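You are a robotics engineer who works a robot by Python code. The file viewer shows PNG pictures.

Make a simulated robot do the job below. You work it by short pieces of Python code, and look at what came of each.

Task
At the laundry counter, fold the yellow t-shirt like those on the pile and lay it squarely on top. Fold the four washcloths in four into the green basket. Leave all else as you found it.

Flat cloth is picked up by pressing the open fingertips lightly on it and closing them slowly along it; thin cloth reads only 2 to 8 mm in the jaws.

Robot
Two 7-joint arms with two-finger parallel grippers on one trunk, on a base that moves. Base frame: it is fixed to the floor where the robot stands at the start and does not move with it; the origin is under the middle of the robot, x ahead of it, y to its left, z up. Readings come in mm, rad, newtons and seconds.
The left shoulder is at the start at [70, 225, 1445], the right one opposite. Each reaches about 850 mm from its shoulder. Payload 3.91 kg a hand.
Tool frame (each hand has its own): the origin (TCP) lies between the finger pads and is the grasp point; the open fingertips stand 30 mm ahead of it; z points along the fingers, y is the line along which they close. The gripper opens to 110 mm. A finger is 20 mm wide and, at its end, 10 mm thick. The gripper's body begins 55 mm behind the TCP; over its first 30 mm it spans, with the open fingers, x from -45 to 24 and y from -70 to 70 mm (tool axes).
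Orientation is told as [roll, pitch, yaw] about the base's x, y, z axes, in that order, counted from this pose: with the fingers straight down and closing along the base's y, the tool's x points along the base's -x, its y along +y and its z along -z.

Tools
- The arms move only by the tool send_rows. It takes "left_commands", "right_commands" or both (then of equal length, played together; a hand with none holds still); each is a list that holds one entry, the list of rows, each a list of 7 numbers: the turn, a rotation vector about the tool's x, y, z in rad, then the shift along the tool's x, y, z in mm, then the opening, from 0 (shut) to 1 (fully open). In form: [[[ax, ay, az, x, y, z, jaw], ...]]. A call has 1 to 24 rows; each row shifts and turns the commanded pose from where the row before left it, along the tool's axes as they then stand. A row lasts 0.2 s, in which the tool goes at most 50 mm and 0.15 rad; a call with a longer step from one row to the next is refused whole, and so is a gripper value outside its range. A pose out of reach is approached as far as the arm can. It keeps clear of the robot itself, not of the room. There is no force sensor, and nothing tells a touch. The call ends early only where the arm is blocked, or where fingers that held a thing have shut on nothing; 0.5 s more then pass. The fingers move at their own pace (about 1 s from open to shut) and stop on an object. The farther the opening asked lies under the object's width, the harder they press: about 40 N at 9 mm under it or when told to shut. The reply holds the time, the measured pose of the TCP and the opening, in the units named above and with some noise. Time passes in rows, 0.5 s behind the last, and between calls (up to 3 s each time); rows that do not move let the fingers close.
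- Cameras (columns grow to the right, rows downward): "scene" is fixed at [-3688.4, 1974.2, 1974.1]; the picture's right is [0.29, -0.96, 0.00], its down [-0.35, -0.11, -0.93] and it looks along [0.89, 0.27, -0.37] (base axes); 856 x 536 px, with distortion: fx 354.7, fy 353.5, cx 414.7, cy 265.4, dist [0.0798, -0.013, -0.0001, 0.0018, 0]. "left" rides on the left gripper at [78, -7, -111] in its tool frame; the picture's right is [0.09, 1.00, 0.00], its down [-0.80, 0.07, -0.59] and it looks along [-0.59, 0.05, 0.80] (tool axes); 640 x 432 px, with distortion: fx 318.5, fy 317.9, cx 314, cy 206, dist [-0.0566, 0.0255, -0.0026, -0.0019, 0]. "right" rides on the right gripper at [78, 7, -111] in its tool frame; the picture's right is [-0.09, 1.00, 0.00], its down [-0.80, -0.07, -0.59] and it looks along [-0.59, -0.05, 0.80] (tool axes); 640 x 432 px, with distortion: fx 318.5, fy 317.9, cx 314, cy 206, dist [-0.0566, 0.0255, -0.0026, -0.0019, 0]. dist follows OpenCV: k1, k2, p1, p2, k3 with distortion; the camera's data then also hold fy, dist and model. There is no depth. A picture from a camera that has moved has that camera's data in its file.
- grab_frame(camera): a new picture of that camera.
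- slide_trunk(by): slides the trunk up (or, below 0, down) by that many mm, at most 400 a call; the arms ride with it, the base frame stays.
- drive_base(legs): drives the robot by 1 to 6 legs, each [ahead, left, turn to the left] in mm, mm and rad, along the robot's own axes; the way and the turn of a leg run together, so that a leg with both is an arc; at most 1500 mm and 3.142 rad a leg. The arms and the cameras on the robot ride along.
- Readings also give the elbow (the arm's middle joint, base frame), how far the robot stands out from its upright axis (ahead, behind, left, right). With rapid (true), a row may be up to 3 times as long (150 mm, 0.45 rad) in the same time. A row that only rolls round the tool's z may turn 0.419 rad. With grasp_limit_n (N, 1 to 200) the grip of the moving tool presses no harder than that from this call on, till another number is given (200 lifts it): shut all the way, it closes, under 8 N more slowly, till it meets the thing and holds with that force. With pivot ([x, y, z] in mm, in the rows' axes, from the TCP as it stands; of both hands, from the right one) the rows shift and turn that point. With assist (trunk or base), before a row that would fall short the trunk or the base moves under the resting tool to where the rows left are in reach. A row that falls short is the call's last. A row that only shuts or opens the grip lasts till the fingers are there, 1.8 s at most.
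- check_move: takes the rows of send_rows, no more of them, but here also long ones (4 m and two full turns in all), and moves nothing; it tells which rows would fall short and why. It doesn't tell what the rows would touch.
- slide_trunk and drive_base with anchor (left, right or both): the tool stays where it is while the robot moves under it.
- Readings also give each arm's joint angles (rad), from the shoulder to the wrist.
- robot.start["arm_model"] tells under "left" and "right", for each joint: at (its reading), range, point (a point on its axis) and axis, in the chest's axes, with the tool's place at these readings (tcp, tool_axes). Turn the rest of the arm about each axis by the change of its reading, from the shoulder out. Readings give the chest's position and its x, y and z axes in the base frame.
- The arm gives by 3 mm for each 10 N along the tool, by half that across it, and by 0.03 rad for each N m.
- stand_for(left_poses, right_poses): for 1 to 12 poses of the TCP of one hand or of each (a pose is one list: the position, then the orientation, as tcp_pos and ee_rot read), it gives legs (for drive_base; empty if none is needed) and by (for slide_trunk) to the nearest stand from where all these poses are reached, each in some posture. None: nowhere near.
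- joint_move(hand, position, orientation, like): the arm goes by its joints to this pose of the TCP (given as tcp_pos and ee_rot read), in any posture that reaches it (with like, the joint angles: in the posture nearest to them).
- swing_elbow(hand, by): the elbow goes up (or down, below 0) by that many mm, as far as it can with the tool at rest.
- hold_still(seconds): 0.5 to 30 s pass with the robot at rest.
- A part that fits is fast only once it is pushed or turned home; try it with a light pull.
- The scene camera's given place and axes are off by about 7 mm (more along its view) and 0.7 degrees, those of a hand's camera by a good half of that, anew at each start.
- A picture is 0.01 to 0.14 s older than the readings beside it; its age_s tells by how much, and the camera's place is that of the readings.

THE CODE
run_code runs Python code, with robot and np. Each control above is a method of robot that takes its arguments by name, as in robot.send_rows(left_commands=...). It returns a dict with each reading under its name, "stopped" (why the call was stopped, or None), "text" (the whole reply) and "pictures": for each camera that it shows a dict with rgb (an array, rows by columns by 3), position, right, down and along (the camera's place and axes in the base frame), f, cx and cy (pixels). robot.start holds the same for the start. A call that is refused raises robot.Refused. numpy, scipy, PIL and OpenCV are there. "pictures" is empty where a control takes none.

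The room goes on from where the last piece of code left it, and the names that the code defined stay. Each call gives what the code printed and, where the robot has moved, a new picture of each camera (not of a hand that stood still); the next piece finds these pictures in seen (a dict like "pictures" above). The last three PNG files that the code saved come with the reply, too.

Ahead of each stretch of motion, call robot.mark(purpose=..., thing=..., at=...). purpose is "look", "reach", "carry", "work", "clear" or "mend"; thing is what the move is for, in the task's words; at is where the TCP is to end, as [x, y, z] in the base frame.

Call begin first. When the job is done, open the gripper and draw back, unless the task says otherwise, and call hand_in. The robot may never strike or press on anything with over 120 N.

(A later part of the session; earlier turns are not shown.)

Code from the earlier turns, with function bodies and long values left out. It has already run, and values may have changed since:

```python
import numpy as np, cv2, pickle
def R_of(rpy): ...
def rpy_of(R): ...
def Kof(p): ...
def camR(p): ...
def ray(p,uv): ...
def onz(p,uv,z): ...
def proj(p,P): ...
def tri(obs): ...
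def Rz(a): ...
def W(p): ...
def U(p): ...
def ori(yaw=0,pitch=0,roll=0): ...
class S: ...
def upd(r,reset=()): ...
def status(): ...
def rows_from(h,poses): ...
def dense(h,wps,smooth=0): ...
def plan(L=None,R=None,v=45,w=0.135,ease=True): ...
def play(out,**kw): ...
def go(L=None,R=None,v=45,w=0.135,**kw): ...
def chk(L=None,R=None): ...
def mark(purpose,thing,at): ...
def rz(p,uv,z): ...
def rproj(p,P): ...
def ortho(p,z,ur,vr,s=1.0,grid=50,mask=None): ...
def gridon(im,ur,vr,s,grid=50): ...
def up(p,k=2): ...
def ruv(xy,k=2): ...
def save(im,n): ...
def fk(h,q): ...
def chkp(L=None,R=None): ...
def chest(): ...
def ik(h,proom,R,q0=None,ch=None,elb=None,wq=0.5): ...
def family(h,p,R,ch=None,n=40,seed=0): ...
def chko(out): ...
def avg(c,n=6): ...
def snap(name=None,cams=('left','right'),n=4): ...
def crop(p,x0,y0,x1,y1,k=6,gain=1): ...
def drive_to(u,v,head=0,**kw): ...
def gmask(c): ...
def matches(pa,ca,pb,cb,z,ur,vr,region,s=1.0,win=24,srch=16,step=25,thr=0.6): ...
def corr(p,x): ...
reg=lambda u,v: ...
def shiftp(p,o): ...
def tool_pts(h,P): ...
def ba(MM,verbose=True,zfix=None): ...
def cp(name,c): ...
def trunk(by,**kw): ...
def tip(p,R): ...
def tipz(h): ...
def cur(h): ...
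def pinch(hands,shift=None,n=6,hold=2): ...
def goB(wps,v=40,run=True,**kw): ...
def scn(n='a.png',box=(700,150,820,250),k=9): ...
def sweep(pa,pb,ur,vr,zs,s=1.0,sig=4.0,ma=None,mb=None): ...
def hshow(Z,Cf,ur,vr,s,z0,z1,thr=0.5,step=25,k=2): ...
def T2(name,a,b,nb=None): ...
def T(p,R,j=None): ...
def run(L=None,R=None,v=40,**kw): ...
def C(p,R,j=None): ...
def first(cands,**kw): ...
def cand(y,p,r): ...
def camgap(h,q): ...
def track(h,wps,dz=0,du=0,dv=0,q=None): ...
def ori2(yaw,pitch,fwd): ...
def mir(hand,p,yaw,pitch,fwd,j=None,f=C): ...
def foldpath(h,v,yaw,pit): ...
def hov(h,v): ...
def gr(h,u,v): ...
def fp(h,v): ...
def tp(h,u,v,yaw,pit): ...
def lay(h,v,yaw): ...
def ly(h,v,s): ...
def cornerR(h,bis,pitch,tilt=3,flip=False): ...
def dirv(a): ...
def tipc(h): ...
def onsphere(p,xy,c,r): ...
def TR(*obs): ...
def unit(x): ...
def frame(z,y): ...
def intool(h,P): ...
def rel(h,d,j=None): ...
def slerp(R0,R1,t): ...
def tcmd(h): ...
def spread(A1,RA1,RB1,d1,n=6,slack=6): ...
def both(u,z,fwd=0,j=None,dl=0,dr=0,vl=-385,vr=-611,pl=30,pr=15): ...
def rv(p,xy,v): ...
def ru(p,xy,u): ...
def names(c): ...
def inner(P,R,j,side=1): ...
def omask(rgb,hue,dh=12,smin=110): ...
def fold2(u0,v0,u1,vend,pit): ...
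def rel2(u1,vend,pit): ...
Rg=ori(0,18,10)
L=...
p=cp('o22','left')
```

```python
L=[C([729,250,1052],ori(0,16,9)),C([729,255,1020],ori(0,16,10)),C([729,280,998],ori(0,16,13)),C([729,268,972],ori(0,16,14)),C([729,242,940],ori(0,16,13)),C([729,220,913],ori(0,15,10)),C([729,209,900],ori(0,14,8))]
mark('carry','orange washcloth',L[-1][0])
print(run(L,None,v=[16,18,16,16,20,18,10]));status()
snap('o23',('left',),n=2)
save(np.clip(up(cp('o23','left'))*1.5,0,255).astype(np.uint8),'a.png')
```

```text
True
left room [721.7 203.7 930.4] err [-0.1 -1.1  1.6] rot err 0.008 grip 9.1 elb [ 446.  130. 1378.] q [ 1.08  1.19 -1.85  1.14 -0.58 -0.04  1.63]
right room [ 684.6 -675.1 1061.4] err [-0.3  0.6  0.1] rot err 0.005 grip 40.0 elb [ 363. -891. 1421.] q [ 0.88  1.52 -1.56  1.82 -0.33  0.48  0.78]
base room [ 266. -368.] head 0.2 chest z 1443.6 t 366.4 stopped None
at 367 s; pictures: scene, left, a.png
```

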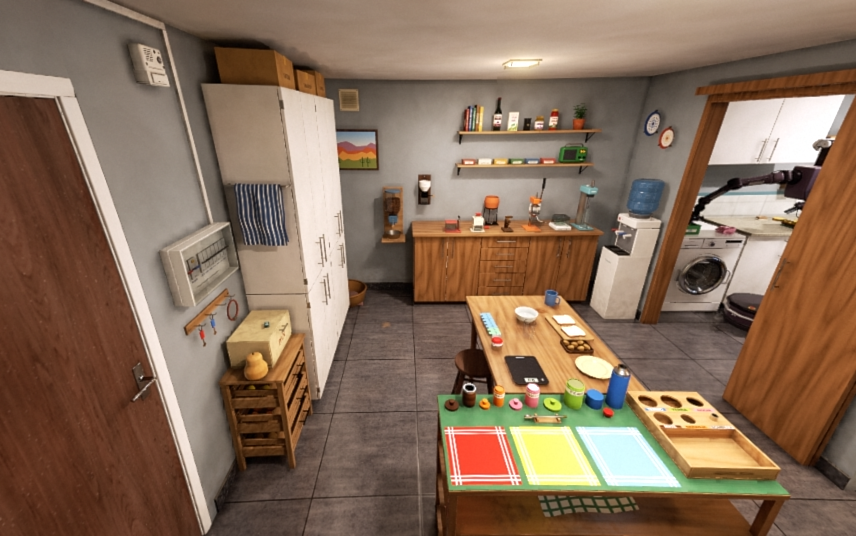

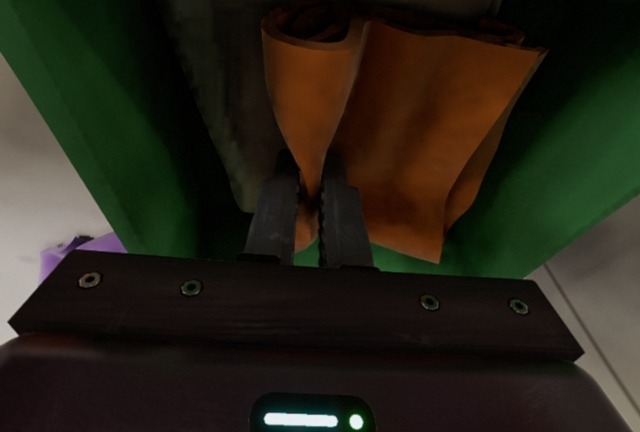

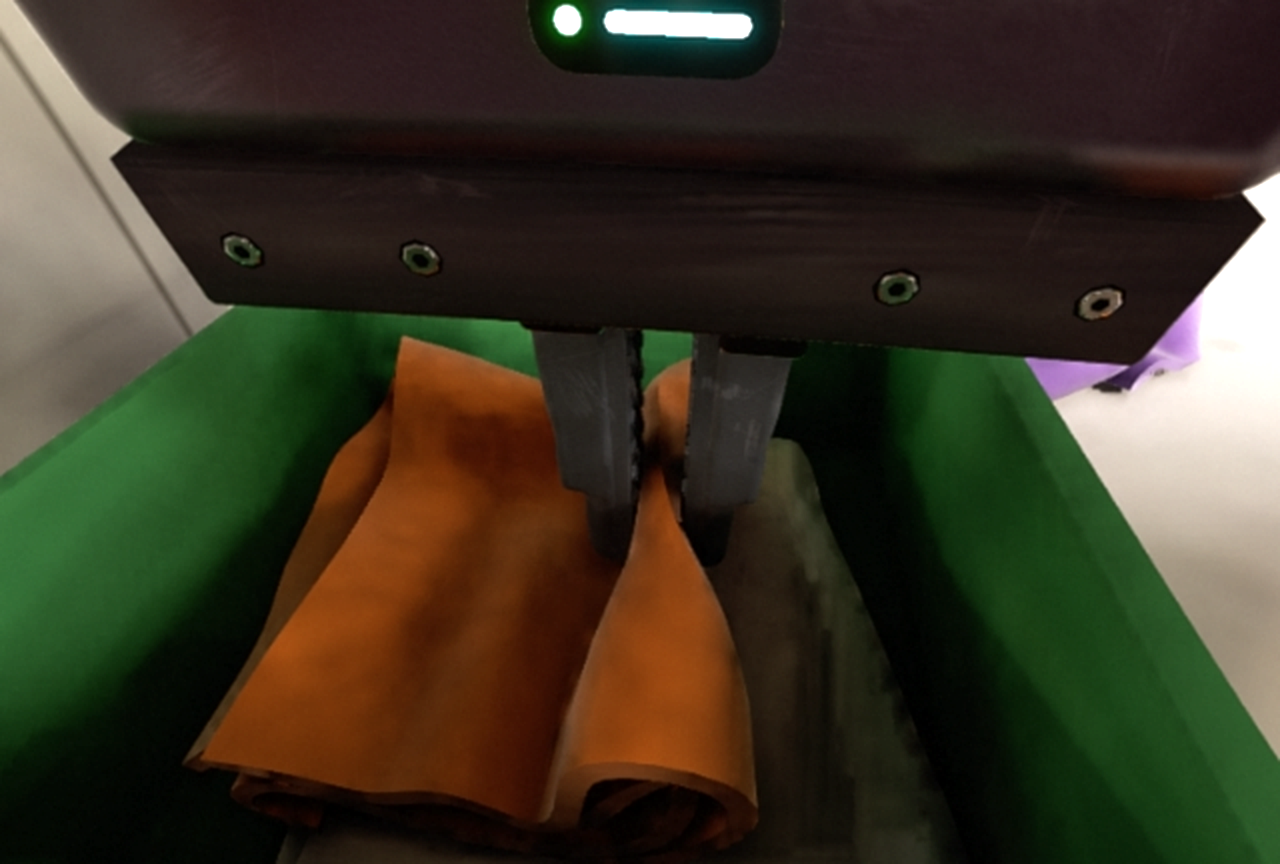

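```python
snap('o24',('left',),n=10)
p=cp('o24','left')
im=crop(p,140,660,800,864,6).astype(float)/255
save((np.clip(im*2.2,0,1)**0.55*255).astype(np.uint8),'a.png')
for z in(875,885,895): print(z,[rz(p,ruv(xy),z)[0].round(0) for xy in[(186,762),(235,795),(320,822),(280,860),(755,810),(402,338),(335,460)]])
```

```text
875 [array([674., 319., 875.]), array([668., 301., 875.]), array([665., 277., 875.]), array([657., 282., 875.]), array([676., 185., 875.]), array([884., 361., 875.]), array([787., 343., 875.])]
885 [array([670., 309., 885.]), array([665., 292., 885.]), array([662., 270., 885.]), array([654., 274., 885.]), array([672., 185., 885.]), array([864., 348., 885.]), array([775., 331., 885.])]
895 [array([666., 299., 895.]), array([661., 283., 895.]), array([658., 263., 895.]), array([652., 267., 895.]), array([668., 185., 895.]), array([845., 335., 895.]), array([763., 319., 895.])]
at 367 s; pictures: a.png
```

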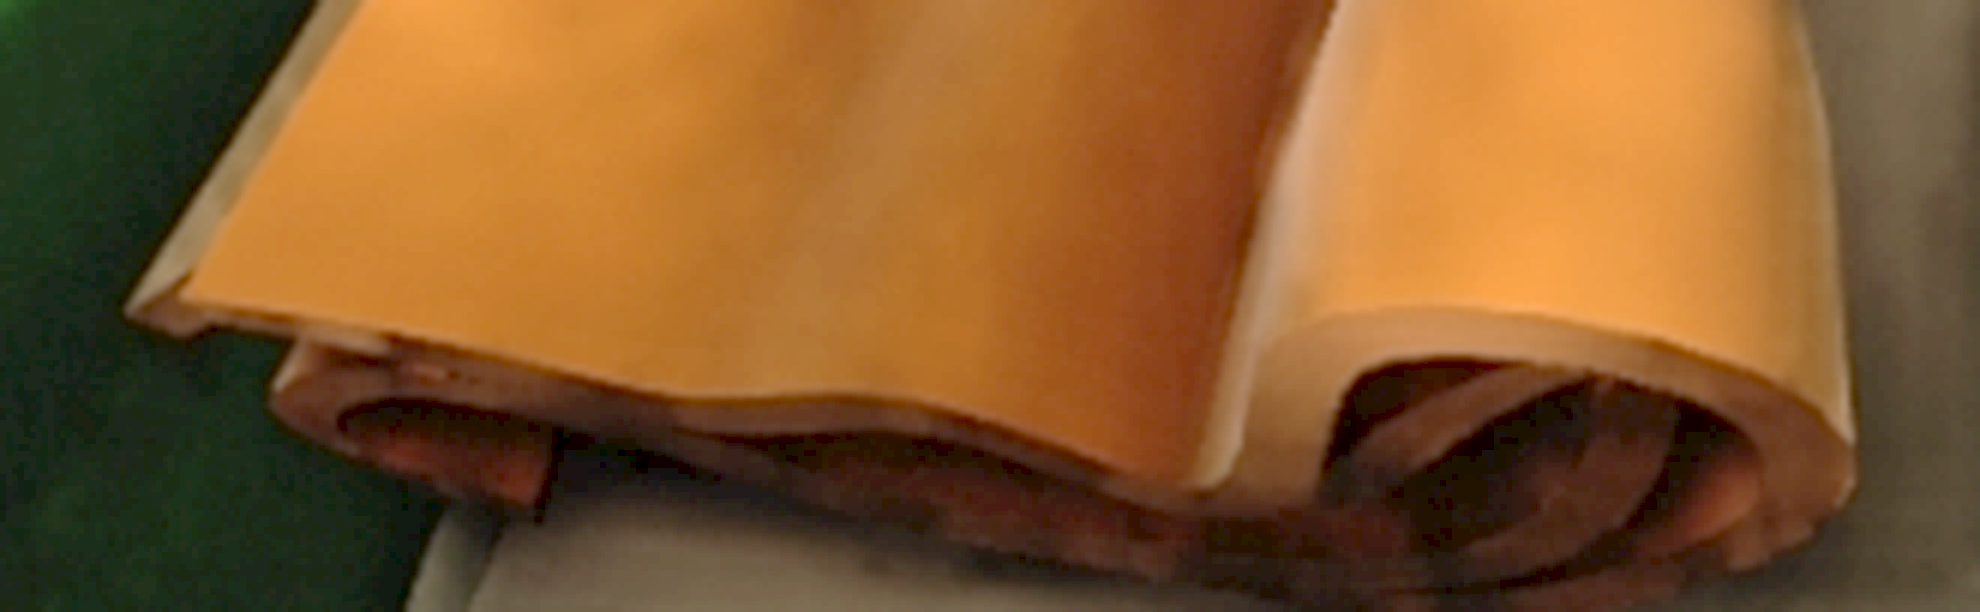

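```python
L=[C([729,200,915],ori(0,14,9)),C([729,181,912],ori(0,14,7))]
mark('mend','orange washcloth',L[-1][0])
print(run(L,None,v=10));status()
snap('o25',('left',),n=8)
p=cp('o25','left')
im=crop(p,140,300,900,864,3).astype(float)/255
save((np.clip(im*2.0,0,1)**0.6*255).astype(np.uint8),'a.png')
```

```text
True
left room [722.2 176.4 943.1] err [ 0.4 -1.   2.2] rot err 0.003 grip 9.1 elb [ 441.  134. 1388.] q [ 1.15  1.23 -1.89  1.26 -0.61 -0.08  1.67]
right room [ 684.5 -675.1 1061.5] err [-0.4  0.5  0.2] rot err 0.005 grip 40.0 elb [ 363. -891. 1421.] q [ 0.88  1.52 -1.56  1.82 -0.33  0.48  0.78]
base room [ 266. -368.] head 0.2 chest z 1442.6 t 367.9 stopped None
at 368 s; pictures: scene, left, a.png
```

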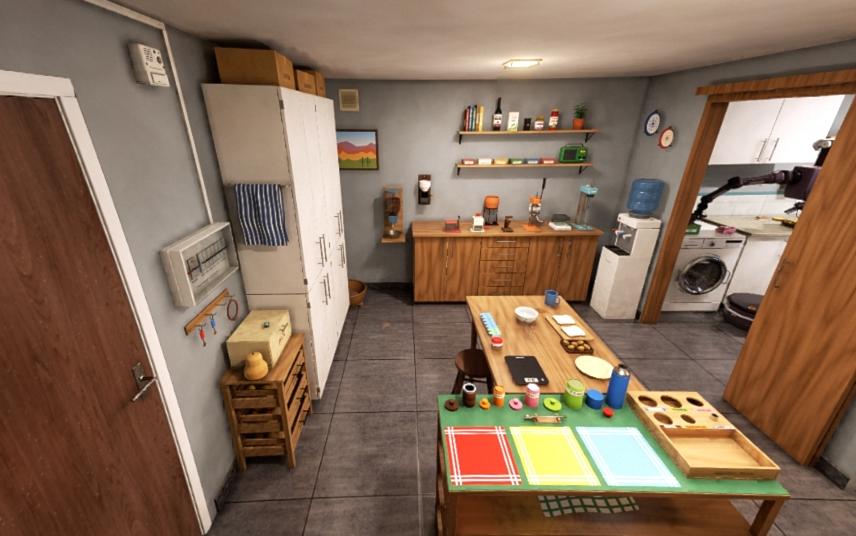

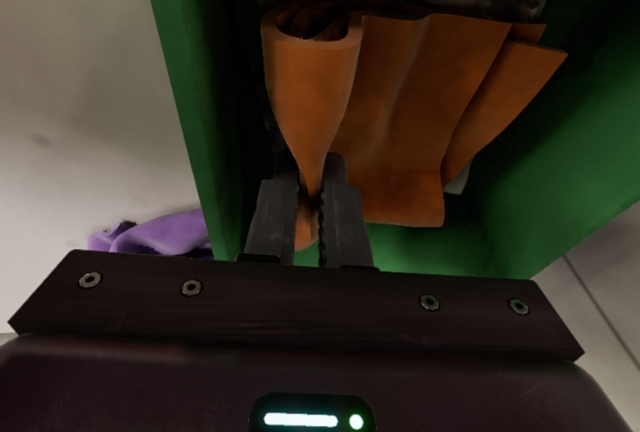

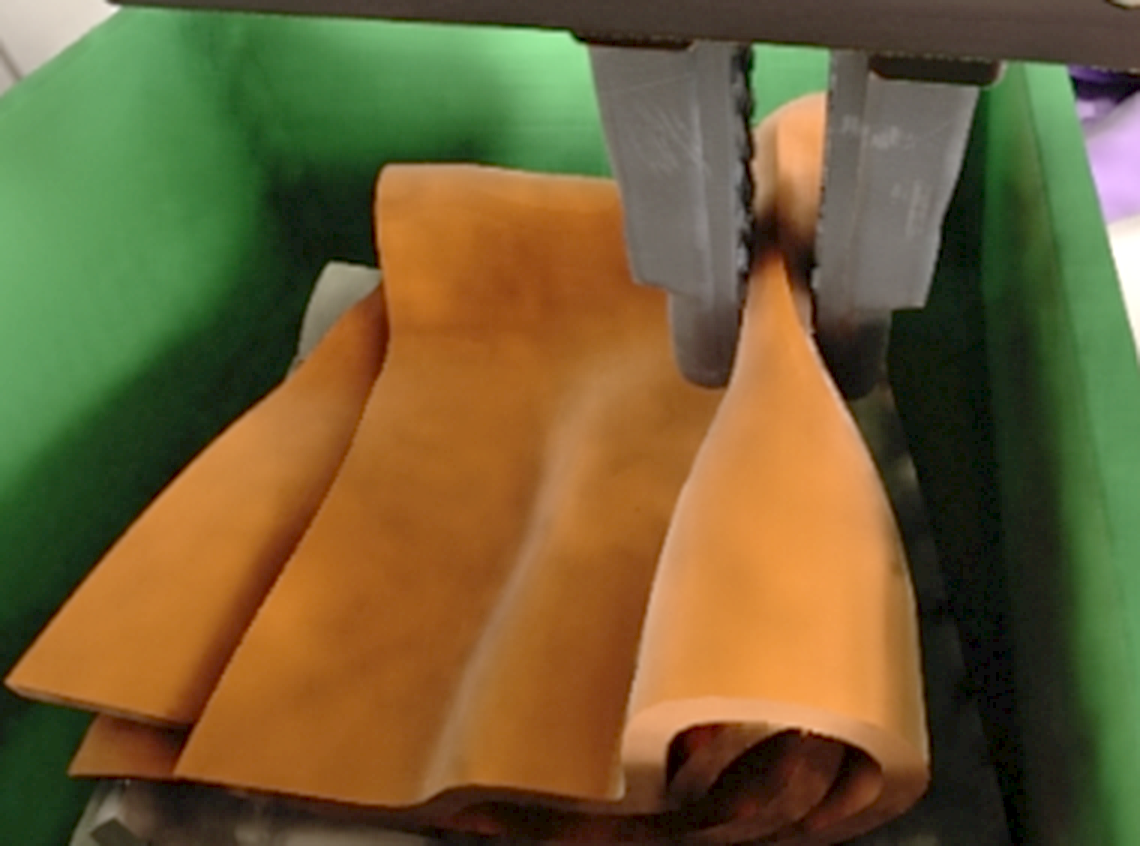

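```python
def cu(x,y): return (140+x/1.5,300+y/1.5)
for z in(880,890,900): print(z,[rz(p,ruv(cu(*xy)),z)[0,:2].round(0) for xy in[(178,778),(8,683),(70,775),(380,170),(385,290),(280,390),(330,265),(925,770),(620,795)]])
im=crop(p,140,720,800,864,6).astype(float)/255
save((np.clip(im*2.2,0,1)**0.55*255).astype(np.uint8),'a.png')
save((np.clip(ortho(p,888,(630,860),(130,350),4,25)/255*2,0,1)**0.6*255).astype(np.uint8),'b.png')
```

```text
880 [array([667., 268.]), array([678., 309.]), array([666., 287.]), array([826., 309.]), array([776., 284.]), array([744., 294.]), array([785., 303.]), array([679., 157.]), array([672., 200.])]
890 [array([664., 261.]), array([675., 298.]), array([663., 278.]), array([812., 298.]), array([765., 275.]), array([735., 285.]), array([774., 293.]), array([675., 157.]), array([668., 197.])]
900 [array([661., 253.]), array([671., 288.]), array([660., 269.]), array([798., 288.]), array([755., 266.]), array([727., 275.]), array([762., 283.]), array([671., 157.]), array([665., 194.])]
at 368 s; pictures: a.png, b.png
```

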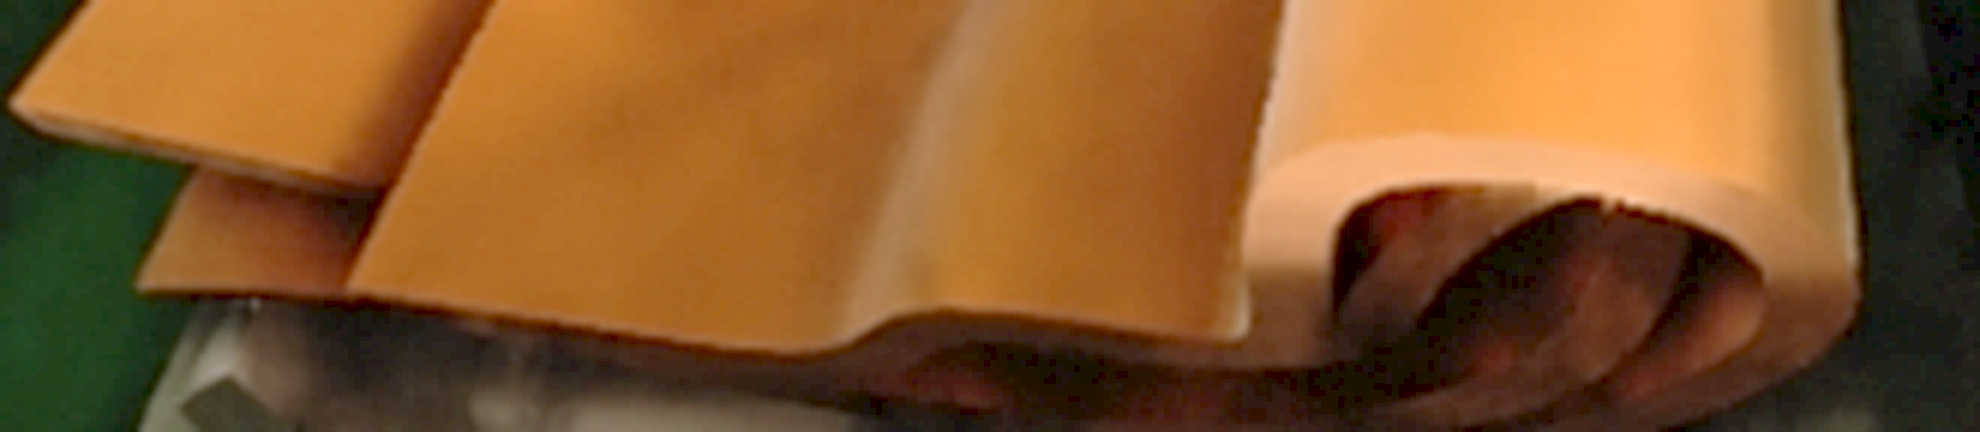

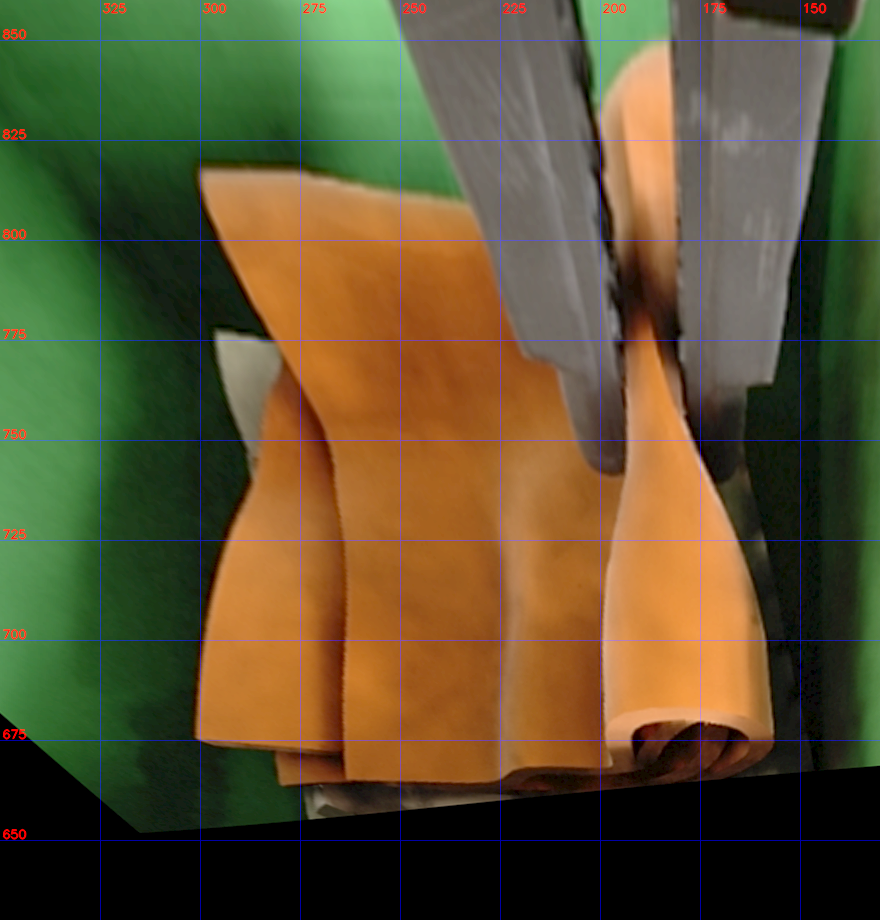

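```python
L=[C([729,200,950],ori(0,14,6)),C([729,232,1005],ori(0,13,4)),C([727,245,1040],ori(0,10,3))]
mark('mend','orange washcloth',L[-1][0])
print(run(L,None,v=[18,22,18]));status()
snap('o26',('left',),n=2)
p=cp('o26','left')
im=crop(p,300,300,1100,864,4).astype(float)/255
save((np.clip(im*1.6,0,1)**0.7*255).astype(np.uint8),'a.png')
```

```text
True
left room [ 721.8  242.2 1071.4] err [-0.  -1.2  1.9] rot err 0.008 grip 9.1 elb [ 412.  148. 1425.] q [ 1.39  1.38 -1.74  1.19 -1.04  0.07  1.43]
right room [ 684.6 -674.8 1061.4] err [-0.3  0.9  0.1] rot err 0.005 grip 40.0 elb [ 363. -891. 1421.] q [ 0.88  1.52 -1.56  1.82 -0.33  0.48  0.78]
base room [ 266. -368.] head 0.2 chest z 1442.6 t 370.1 stopped None
at 371 s; pictures: scene, left, a.png
```

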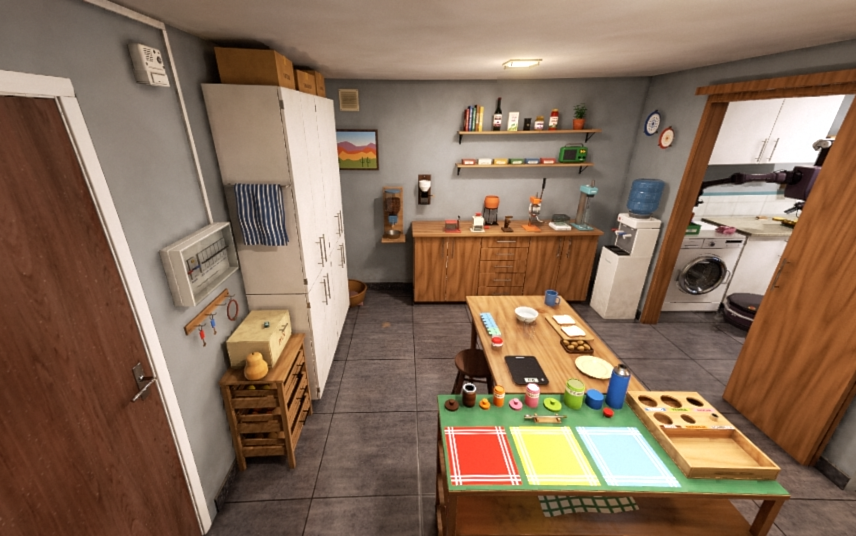

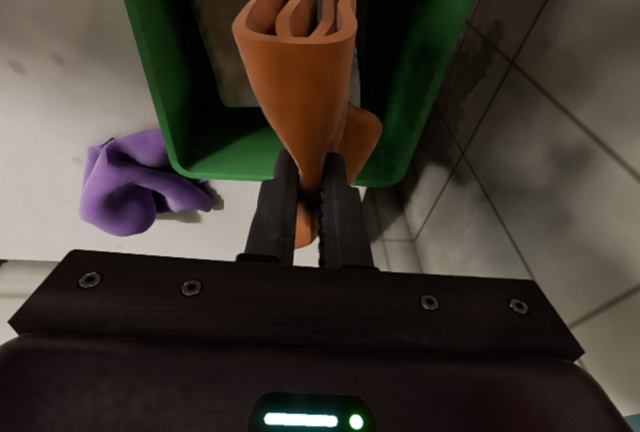

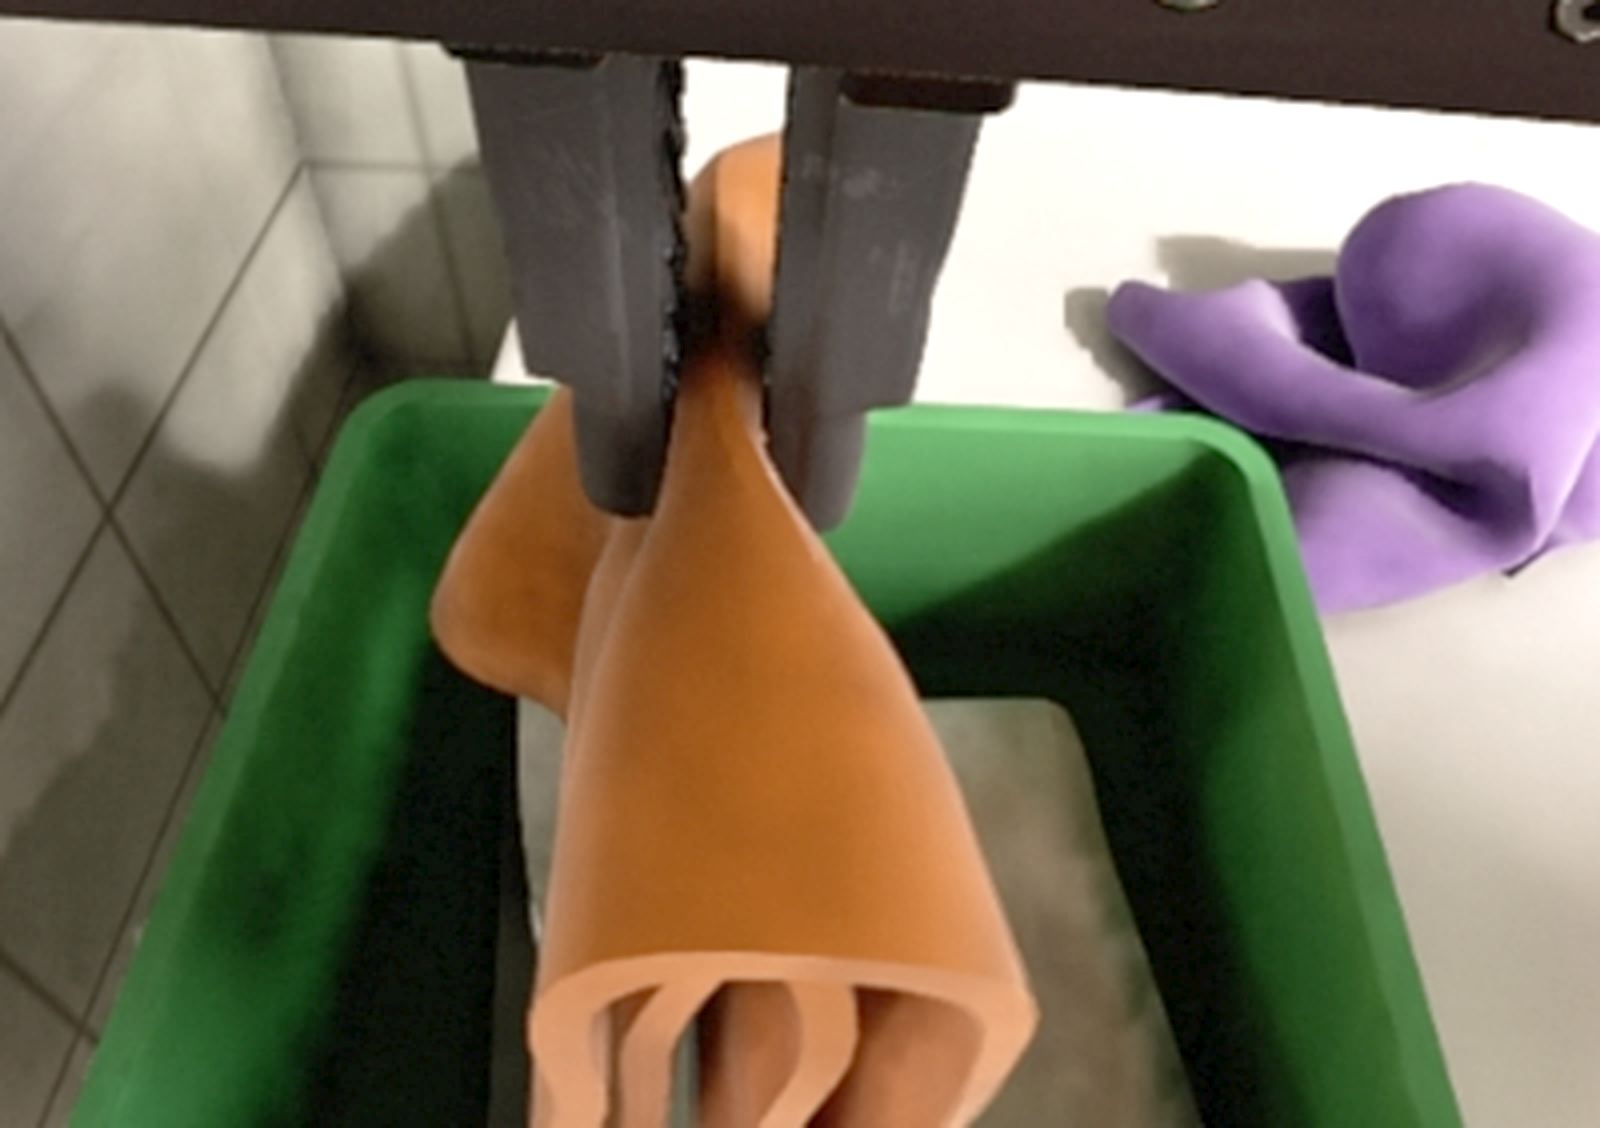

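```python
L=[C([712,222,1045],ori(0,0,0))]
mark('look','white washcloth',L[-1][0])
print(run(L,None,v=12,));status()
snap('o27',('left',),n=2)
p=cp('o27','left')
im=crop(p,300,400,1100,864,4).astype(float)/255
save((np.clip(im*1.8,0,1)**0.65*255).astype(np.uint8),'a.png')
```

```text
True
left room [ 711.9  221.3 1076.2] err [-0.1 -0.7  1.2] rot err 0.006 grip 9.0 elb [ 446.  137. 1428.] q [ 1.46  1.26 -1.81  1.07 -1.25  0.13  1.41]
right room [ 684.6 -675.1 1061.2] err [-0.3  0.6 -0.1] rot err 0.004 grip 40.0 elb [ 363. -891. 1422.] q [ 0.87  1.52 -1.56  1.81 -0.33  0.48  0.78]
base room [ 266. -368.] head 0.2 chest z 1444.2 t 372.4 stopped None
at 373 s; pictures: scene, left, a.png
```

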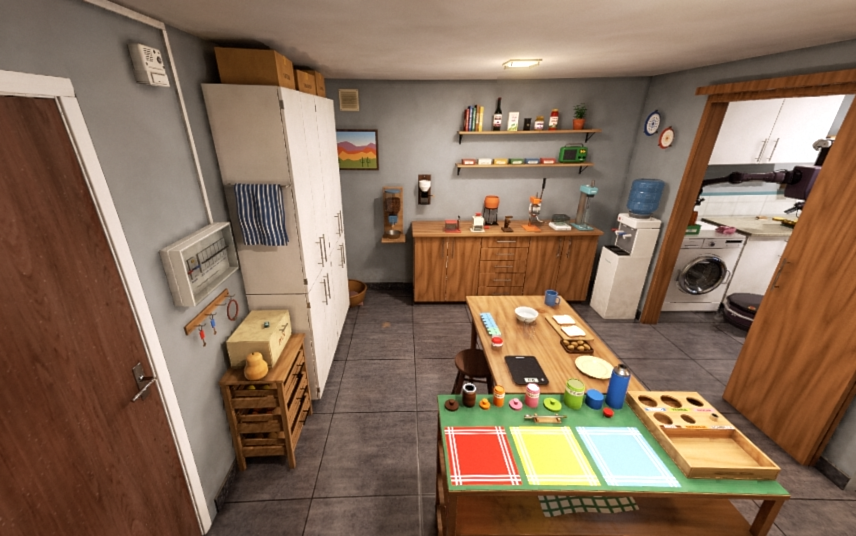

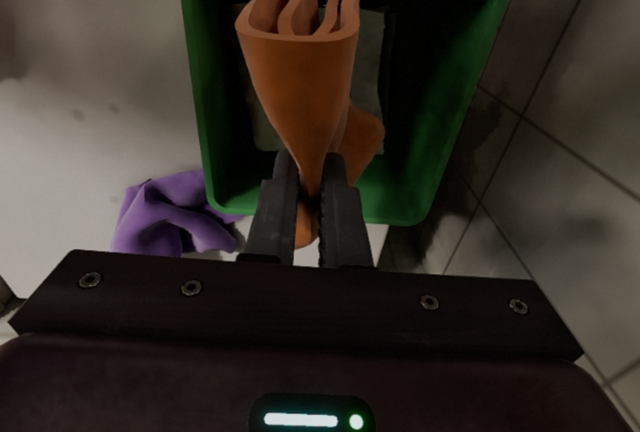

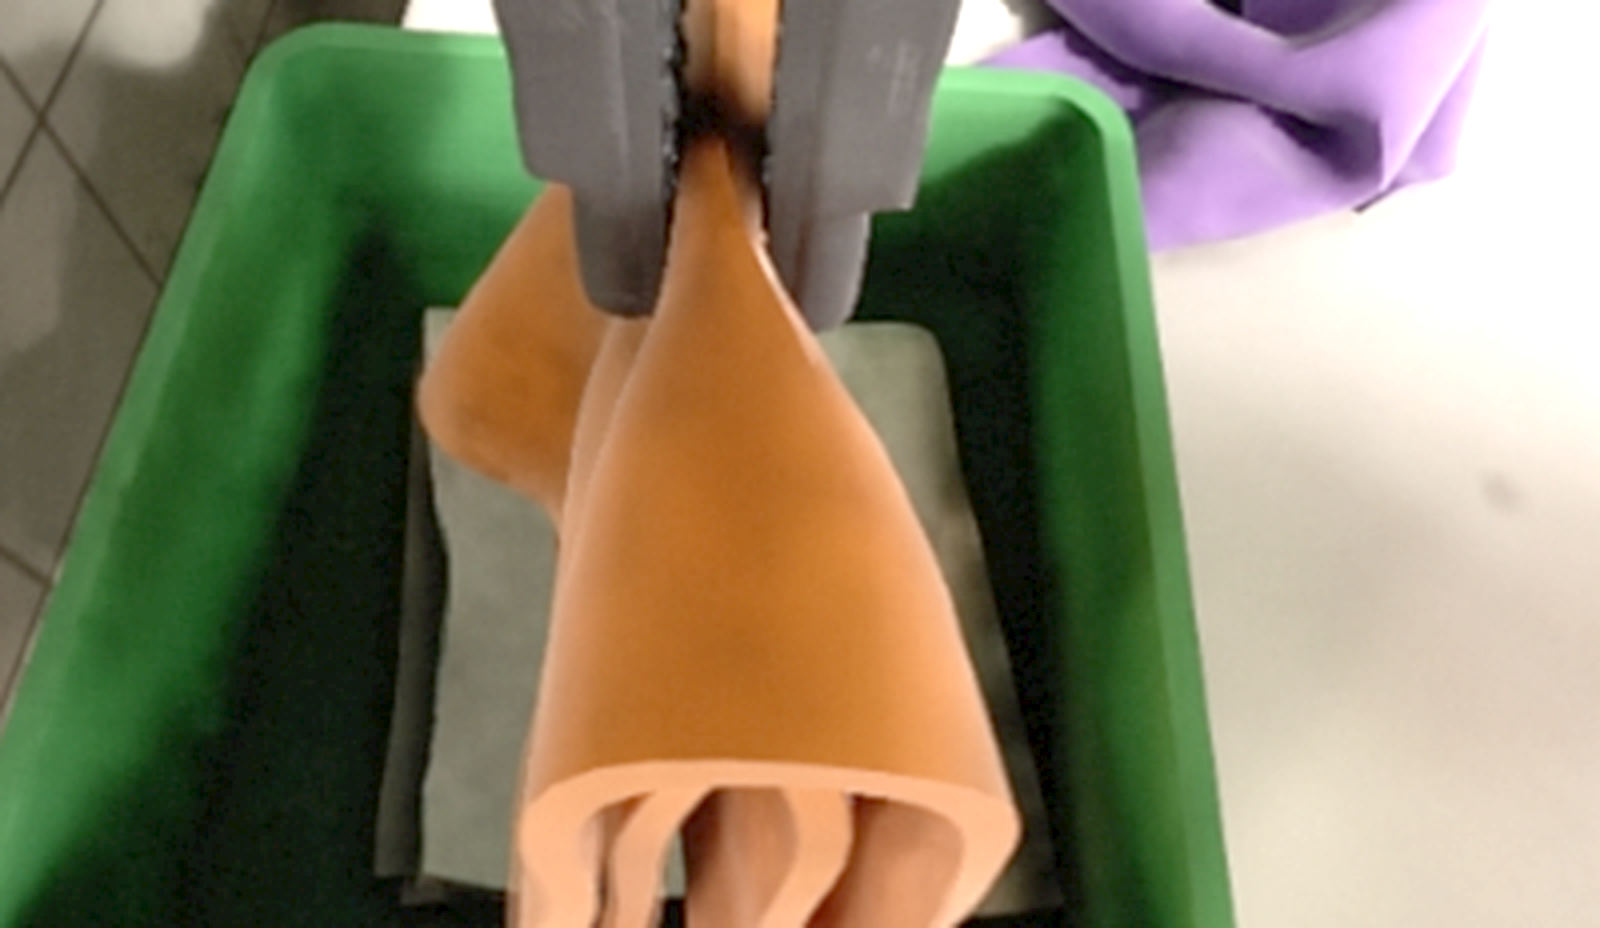

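```python
L=[C([726,250,1020],ori(0,8,8)),C([728,302,1014],ori(0,12,20)),C([728,286,990],ori(0,13,21)),C([728,254,958],ori(0,14,19)),C([728,220,925],ori(0,14,14)),C([728,196,903],ori(0,14,9))]
mark('carry','orange washcloth',L[-1][0])
print(run(L,None,v=[18,18,14,18,18,12]));status()
snap('o28',('left',),n=6)
p=cp('o28','left')
im=crop(p,140,300,900,864,4).astype(float)/255
save((np.clip(im*2.0,0,1)**0.6*255).astype(np.uint8),'a.png')
```

```text
True
left room [720.8 190.3 933.1] err [-0.  -1.   1.3] rot err 0.001 grip 8.9 elb [ 446.  131. 1384.] q [ 1.12  1.2  -1.91  1.21 -0.57 -0.08  1.66]
right room [ 684.6 -675.1 1061.4] err [-0.3  0.6  0.1] rot err 0.005 grip 40.0 elb [ 363. -891. 1421.] q [ 0.88  1.52 -1.56  1.82 -0.33  0.48  0.78]
base room [ 266. -368.] head 0.2 chest z 1443.6 t 377.5 stopped None
at 378 s; pictures: scene, left, a.png
```

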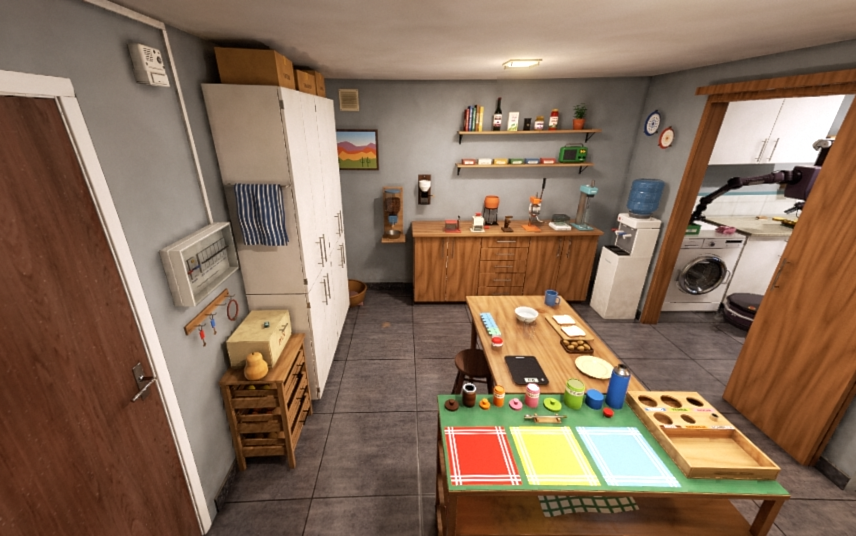

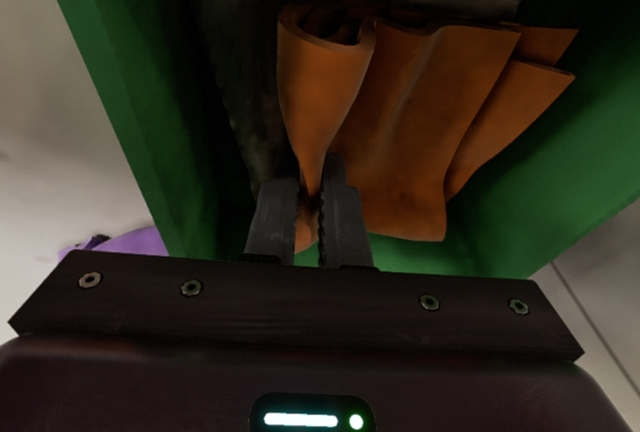

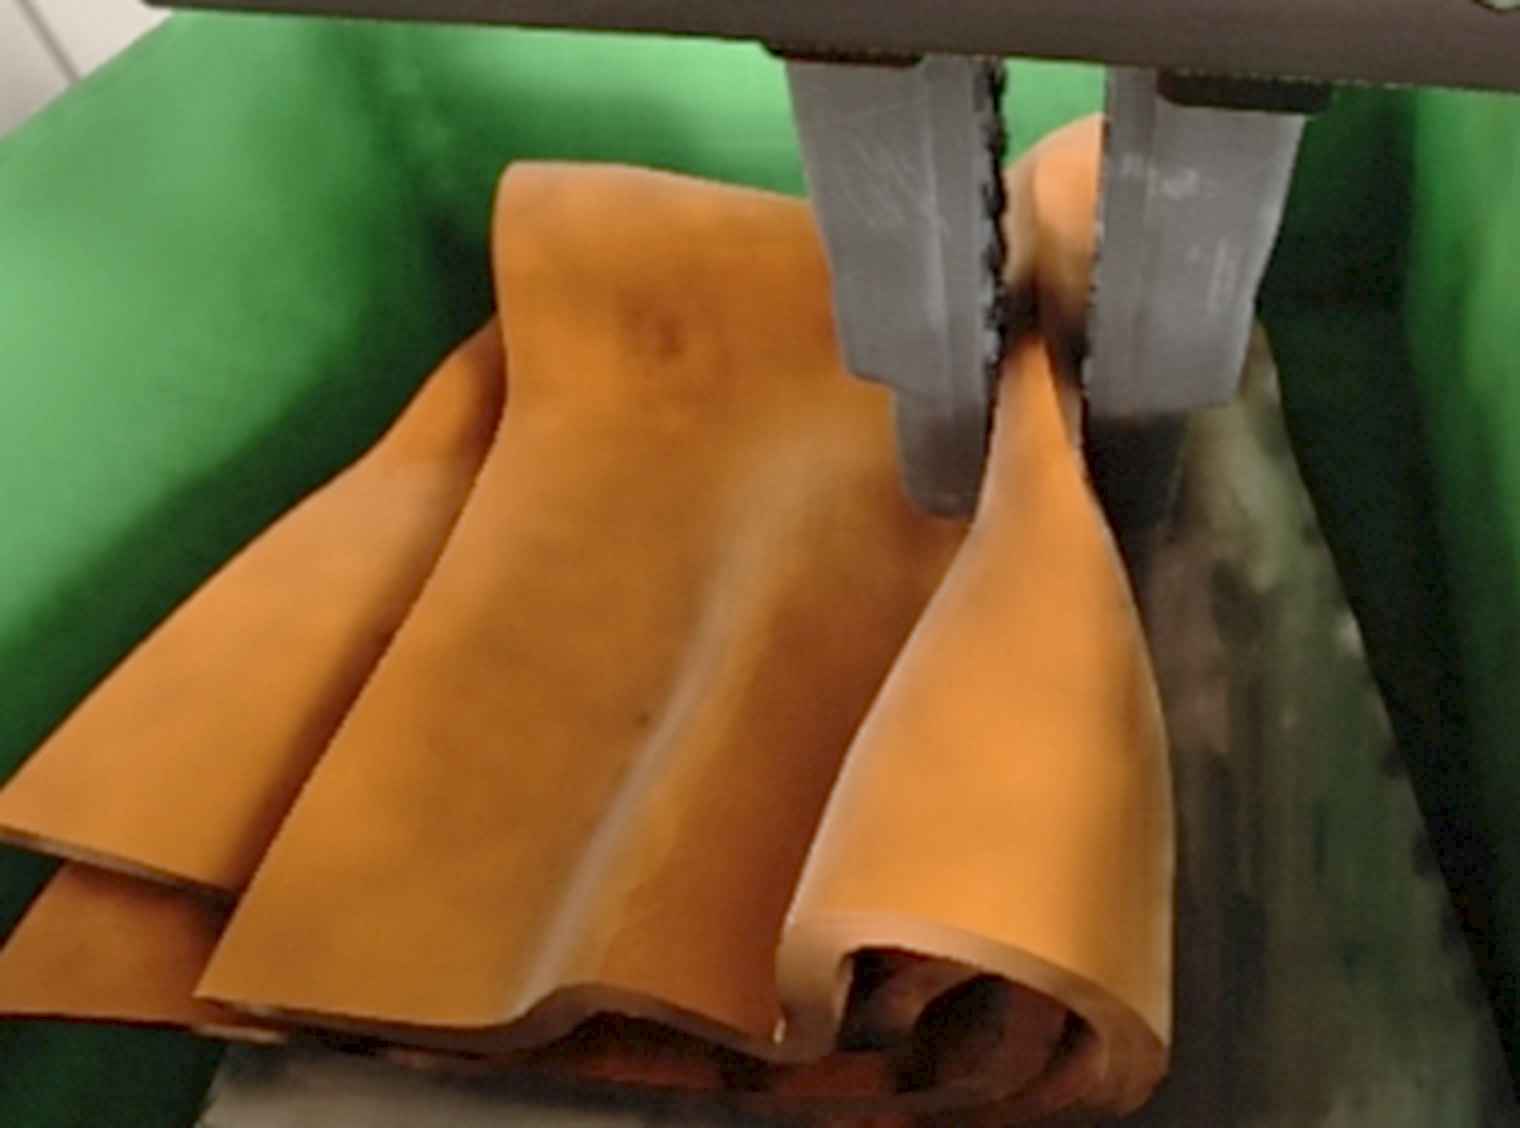

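```python
L=[C([726,203,899],ori(0,12,5),0.2),C([724,213,896],ori(0,10,1),0.38)]
mark('clear','orange washcloth',L[-1][0])
print(run(L,None,v=[2.5,3]));status()
snap('o29',('left',),n=6)
p=cp('o29','left')
im=crop(p,140,300,1000,864,4).astype(float)/255
save((np.clip(im*2.0,0,1)**0.6*255).astype(np.uint8),'a.png')
```

```text
True
left room [718.4 211.1 926.9] err [-0.4 -1.4  1.4] rot err 0.004 grip 42.2 elb [ 463.  121. 1373.] q [ 1.11  1.13 -1.9   0.97 -0.64  0.2   1.58]
right room [ 684.6 -675.1 1061.4] err [-0.3  0.6  0.1] rot err 0.005 grip 40.0 elb [ 363. -891. 1421.] q [ 0.88  1.52 -1.56  1.82 -0.33  0.48  0.78]
base room [ 266. -368.] head 0.2 chest z 1443.6 t 379.7 stopped None
at 380 s; pictures: scene, left, a.png
```

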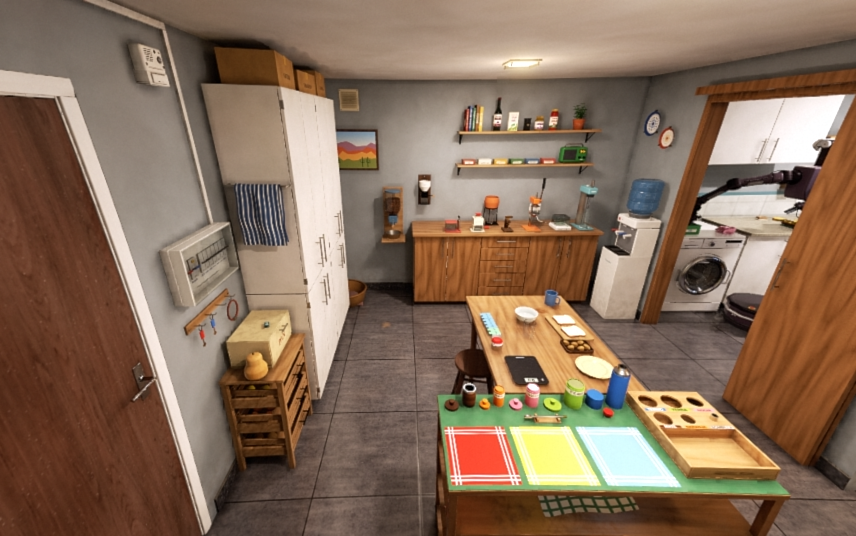

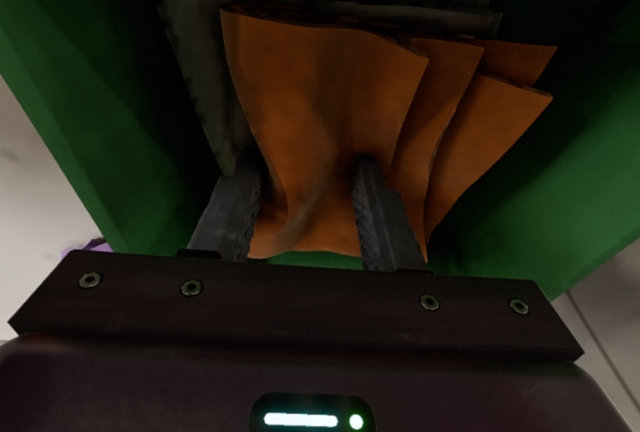

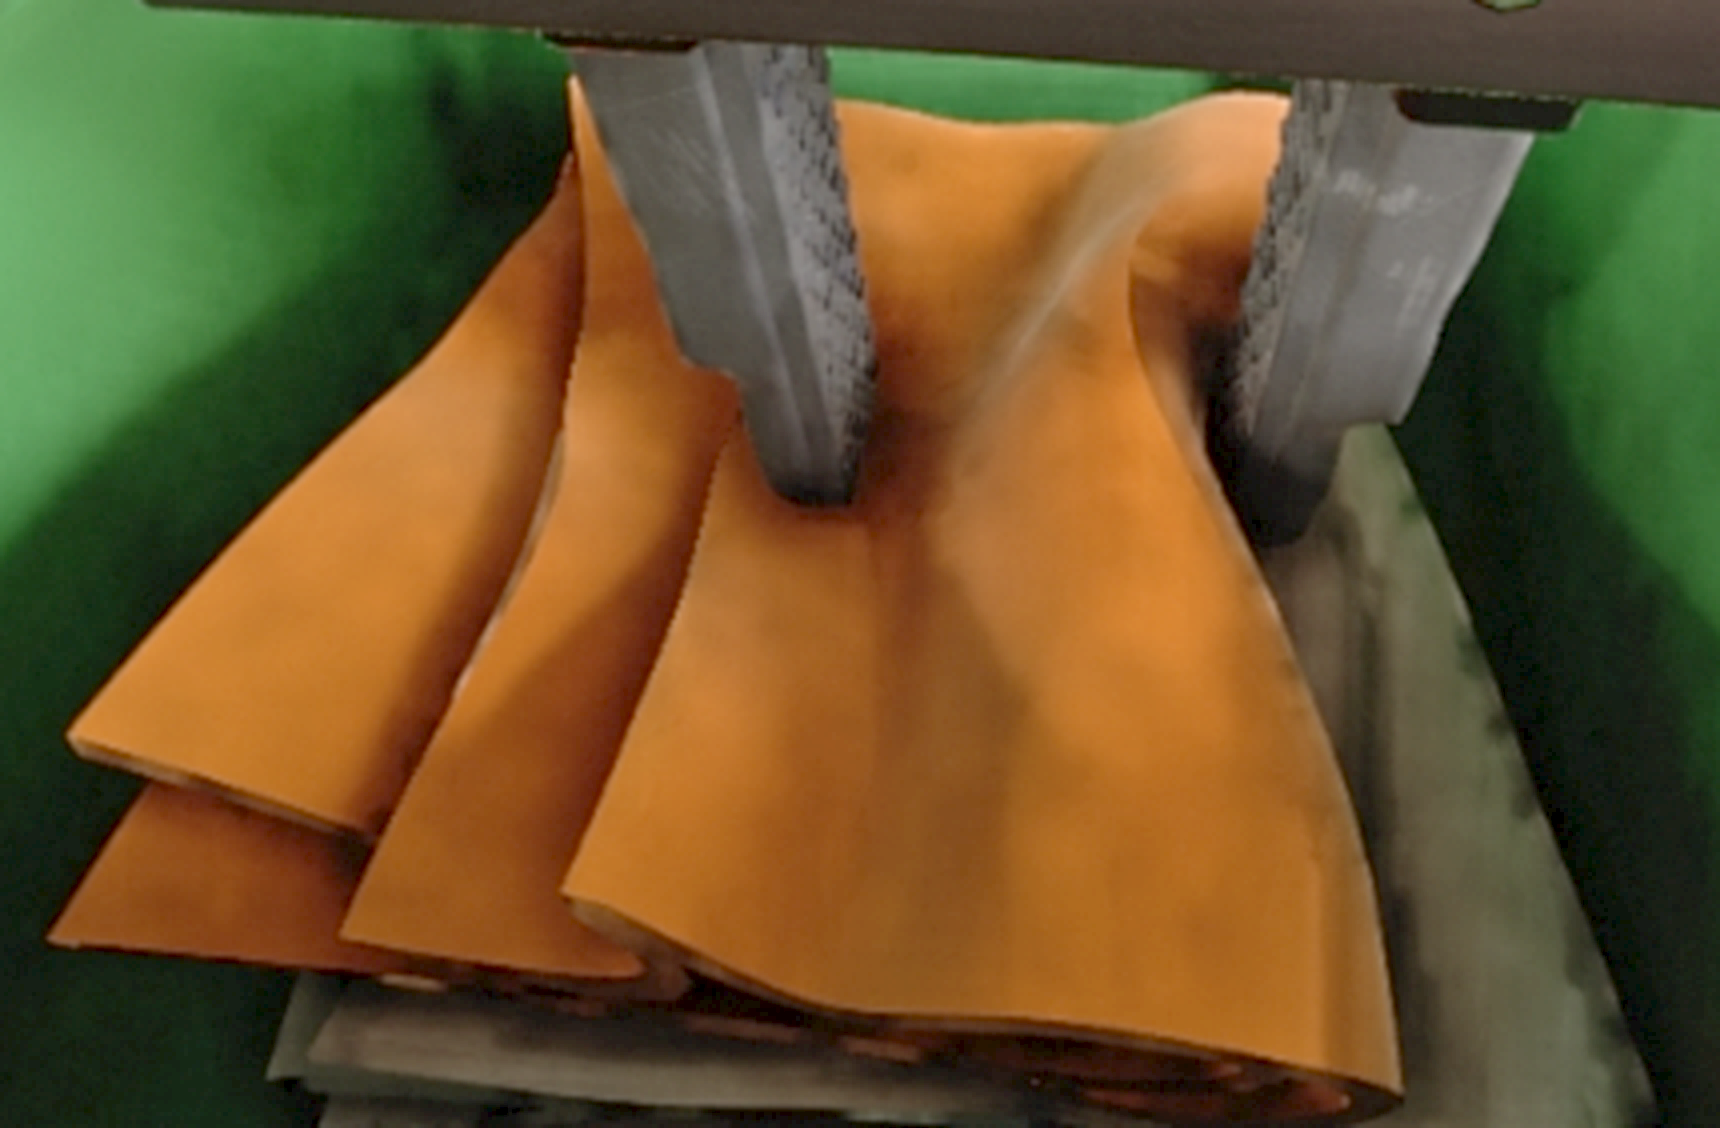

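```python
L=[C([722,208,915],ori(0,9,1),0.38),C([712,235,945],ori(0,5,0),0.2),C([700,262,950],ori(0,2,0),0.12)]
mark('mend','orange washcloth',L[-1][0])
print(run(L,None,v=[12,18,15]));status()
snap('o30',('left',),n=6)
p=cp('o30','left')
im=crop(p,240,300,1100,864,4).astype(float)/255
save((np.clip(im*2.0,0,1)**0.6*255).astype(np.uint8),'a.png')
save((np.clip(ortho(p,890,(630,860),(130,350),4,25)/255*2,0,1)**0.6*255).astype(np.uint8),'b.png')
```

```text
True
left room [698.7 261.4 982. ] err [-0.3 -0.6  2. ] rot err 0.005 grip 13.2 elb [ 474.  119. 1389.] q [ 1.24  1.12 -1.94  0.79 -0.93  0.35  1.39]
right room [ 684.7 -674.7 1061.4] err [-0.2  1.   0.1] rot err 0.005 grip 40.0 elb [ 363. -891. 1421.] q [ 0.88  1.52 -1.56  1.82 -0.33  0.48  0.78]
base room [ 266. -368.] head 0.2 chest z 1443.6 t 381.6 stopped None
at 382 s; pictures: scene, left, a.png, b.png
```

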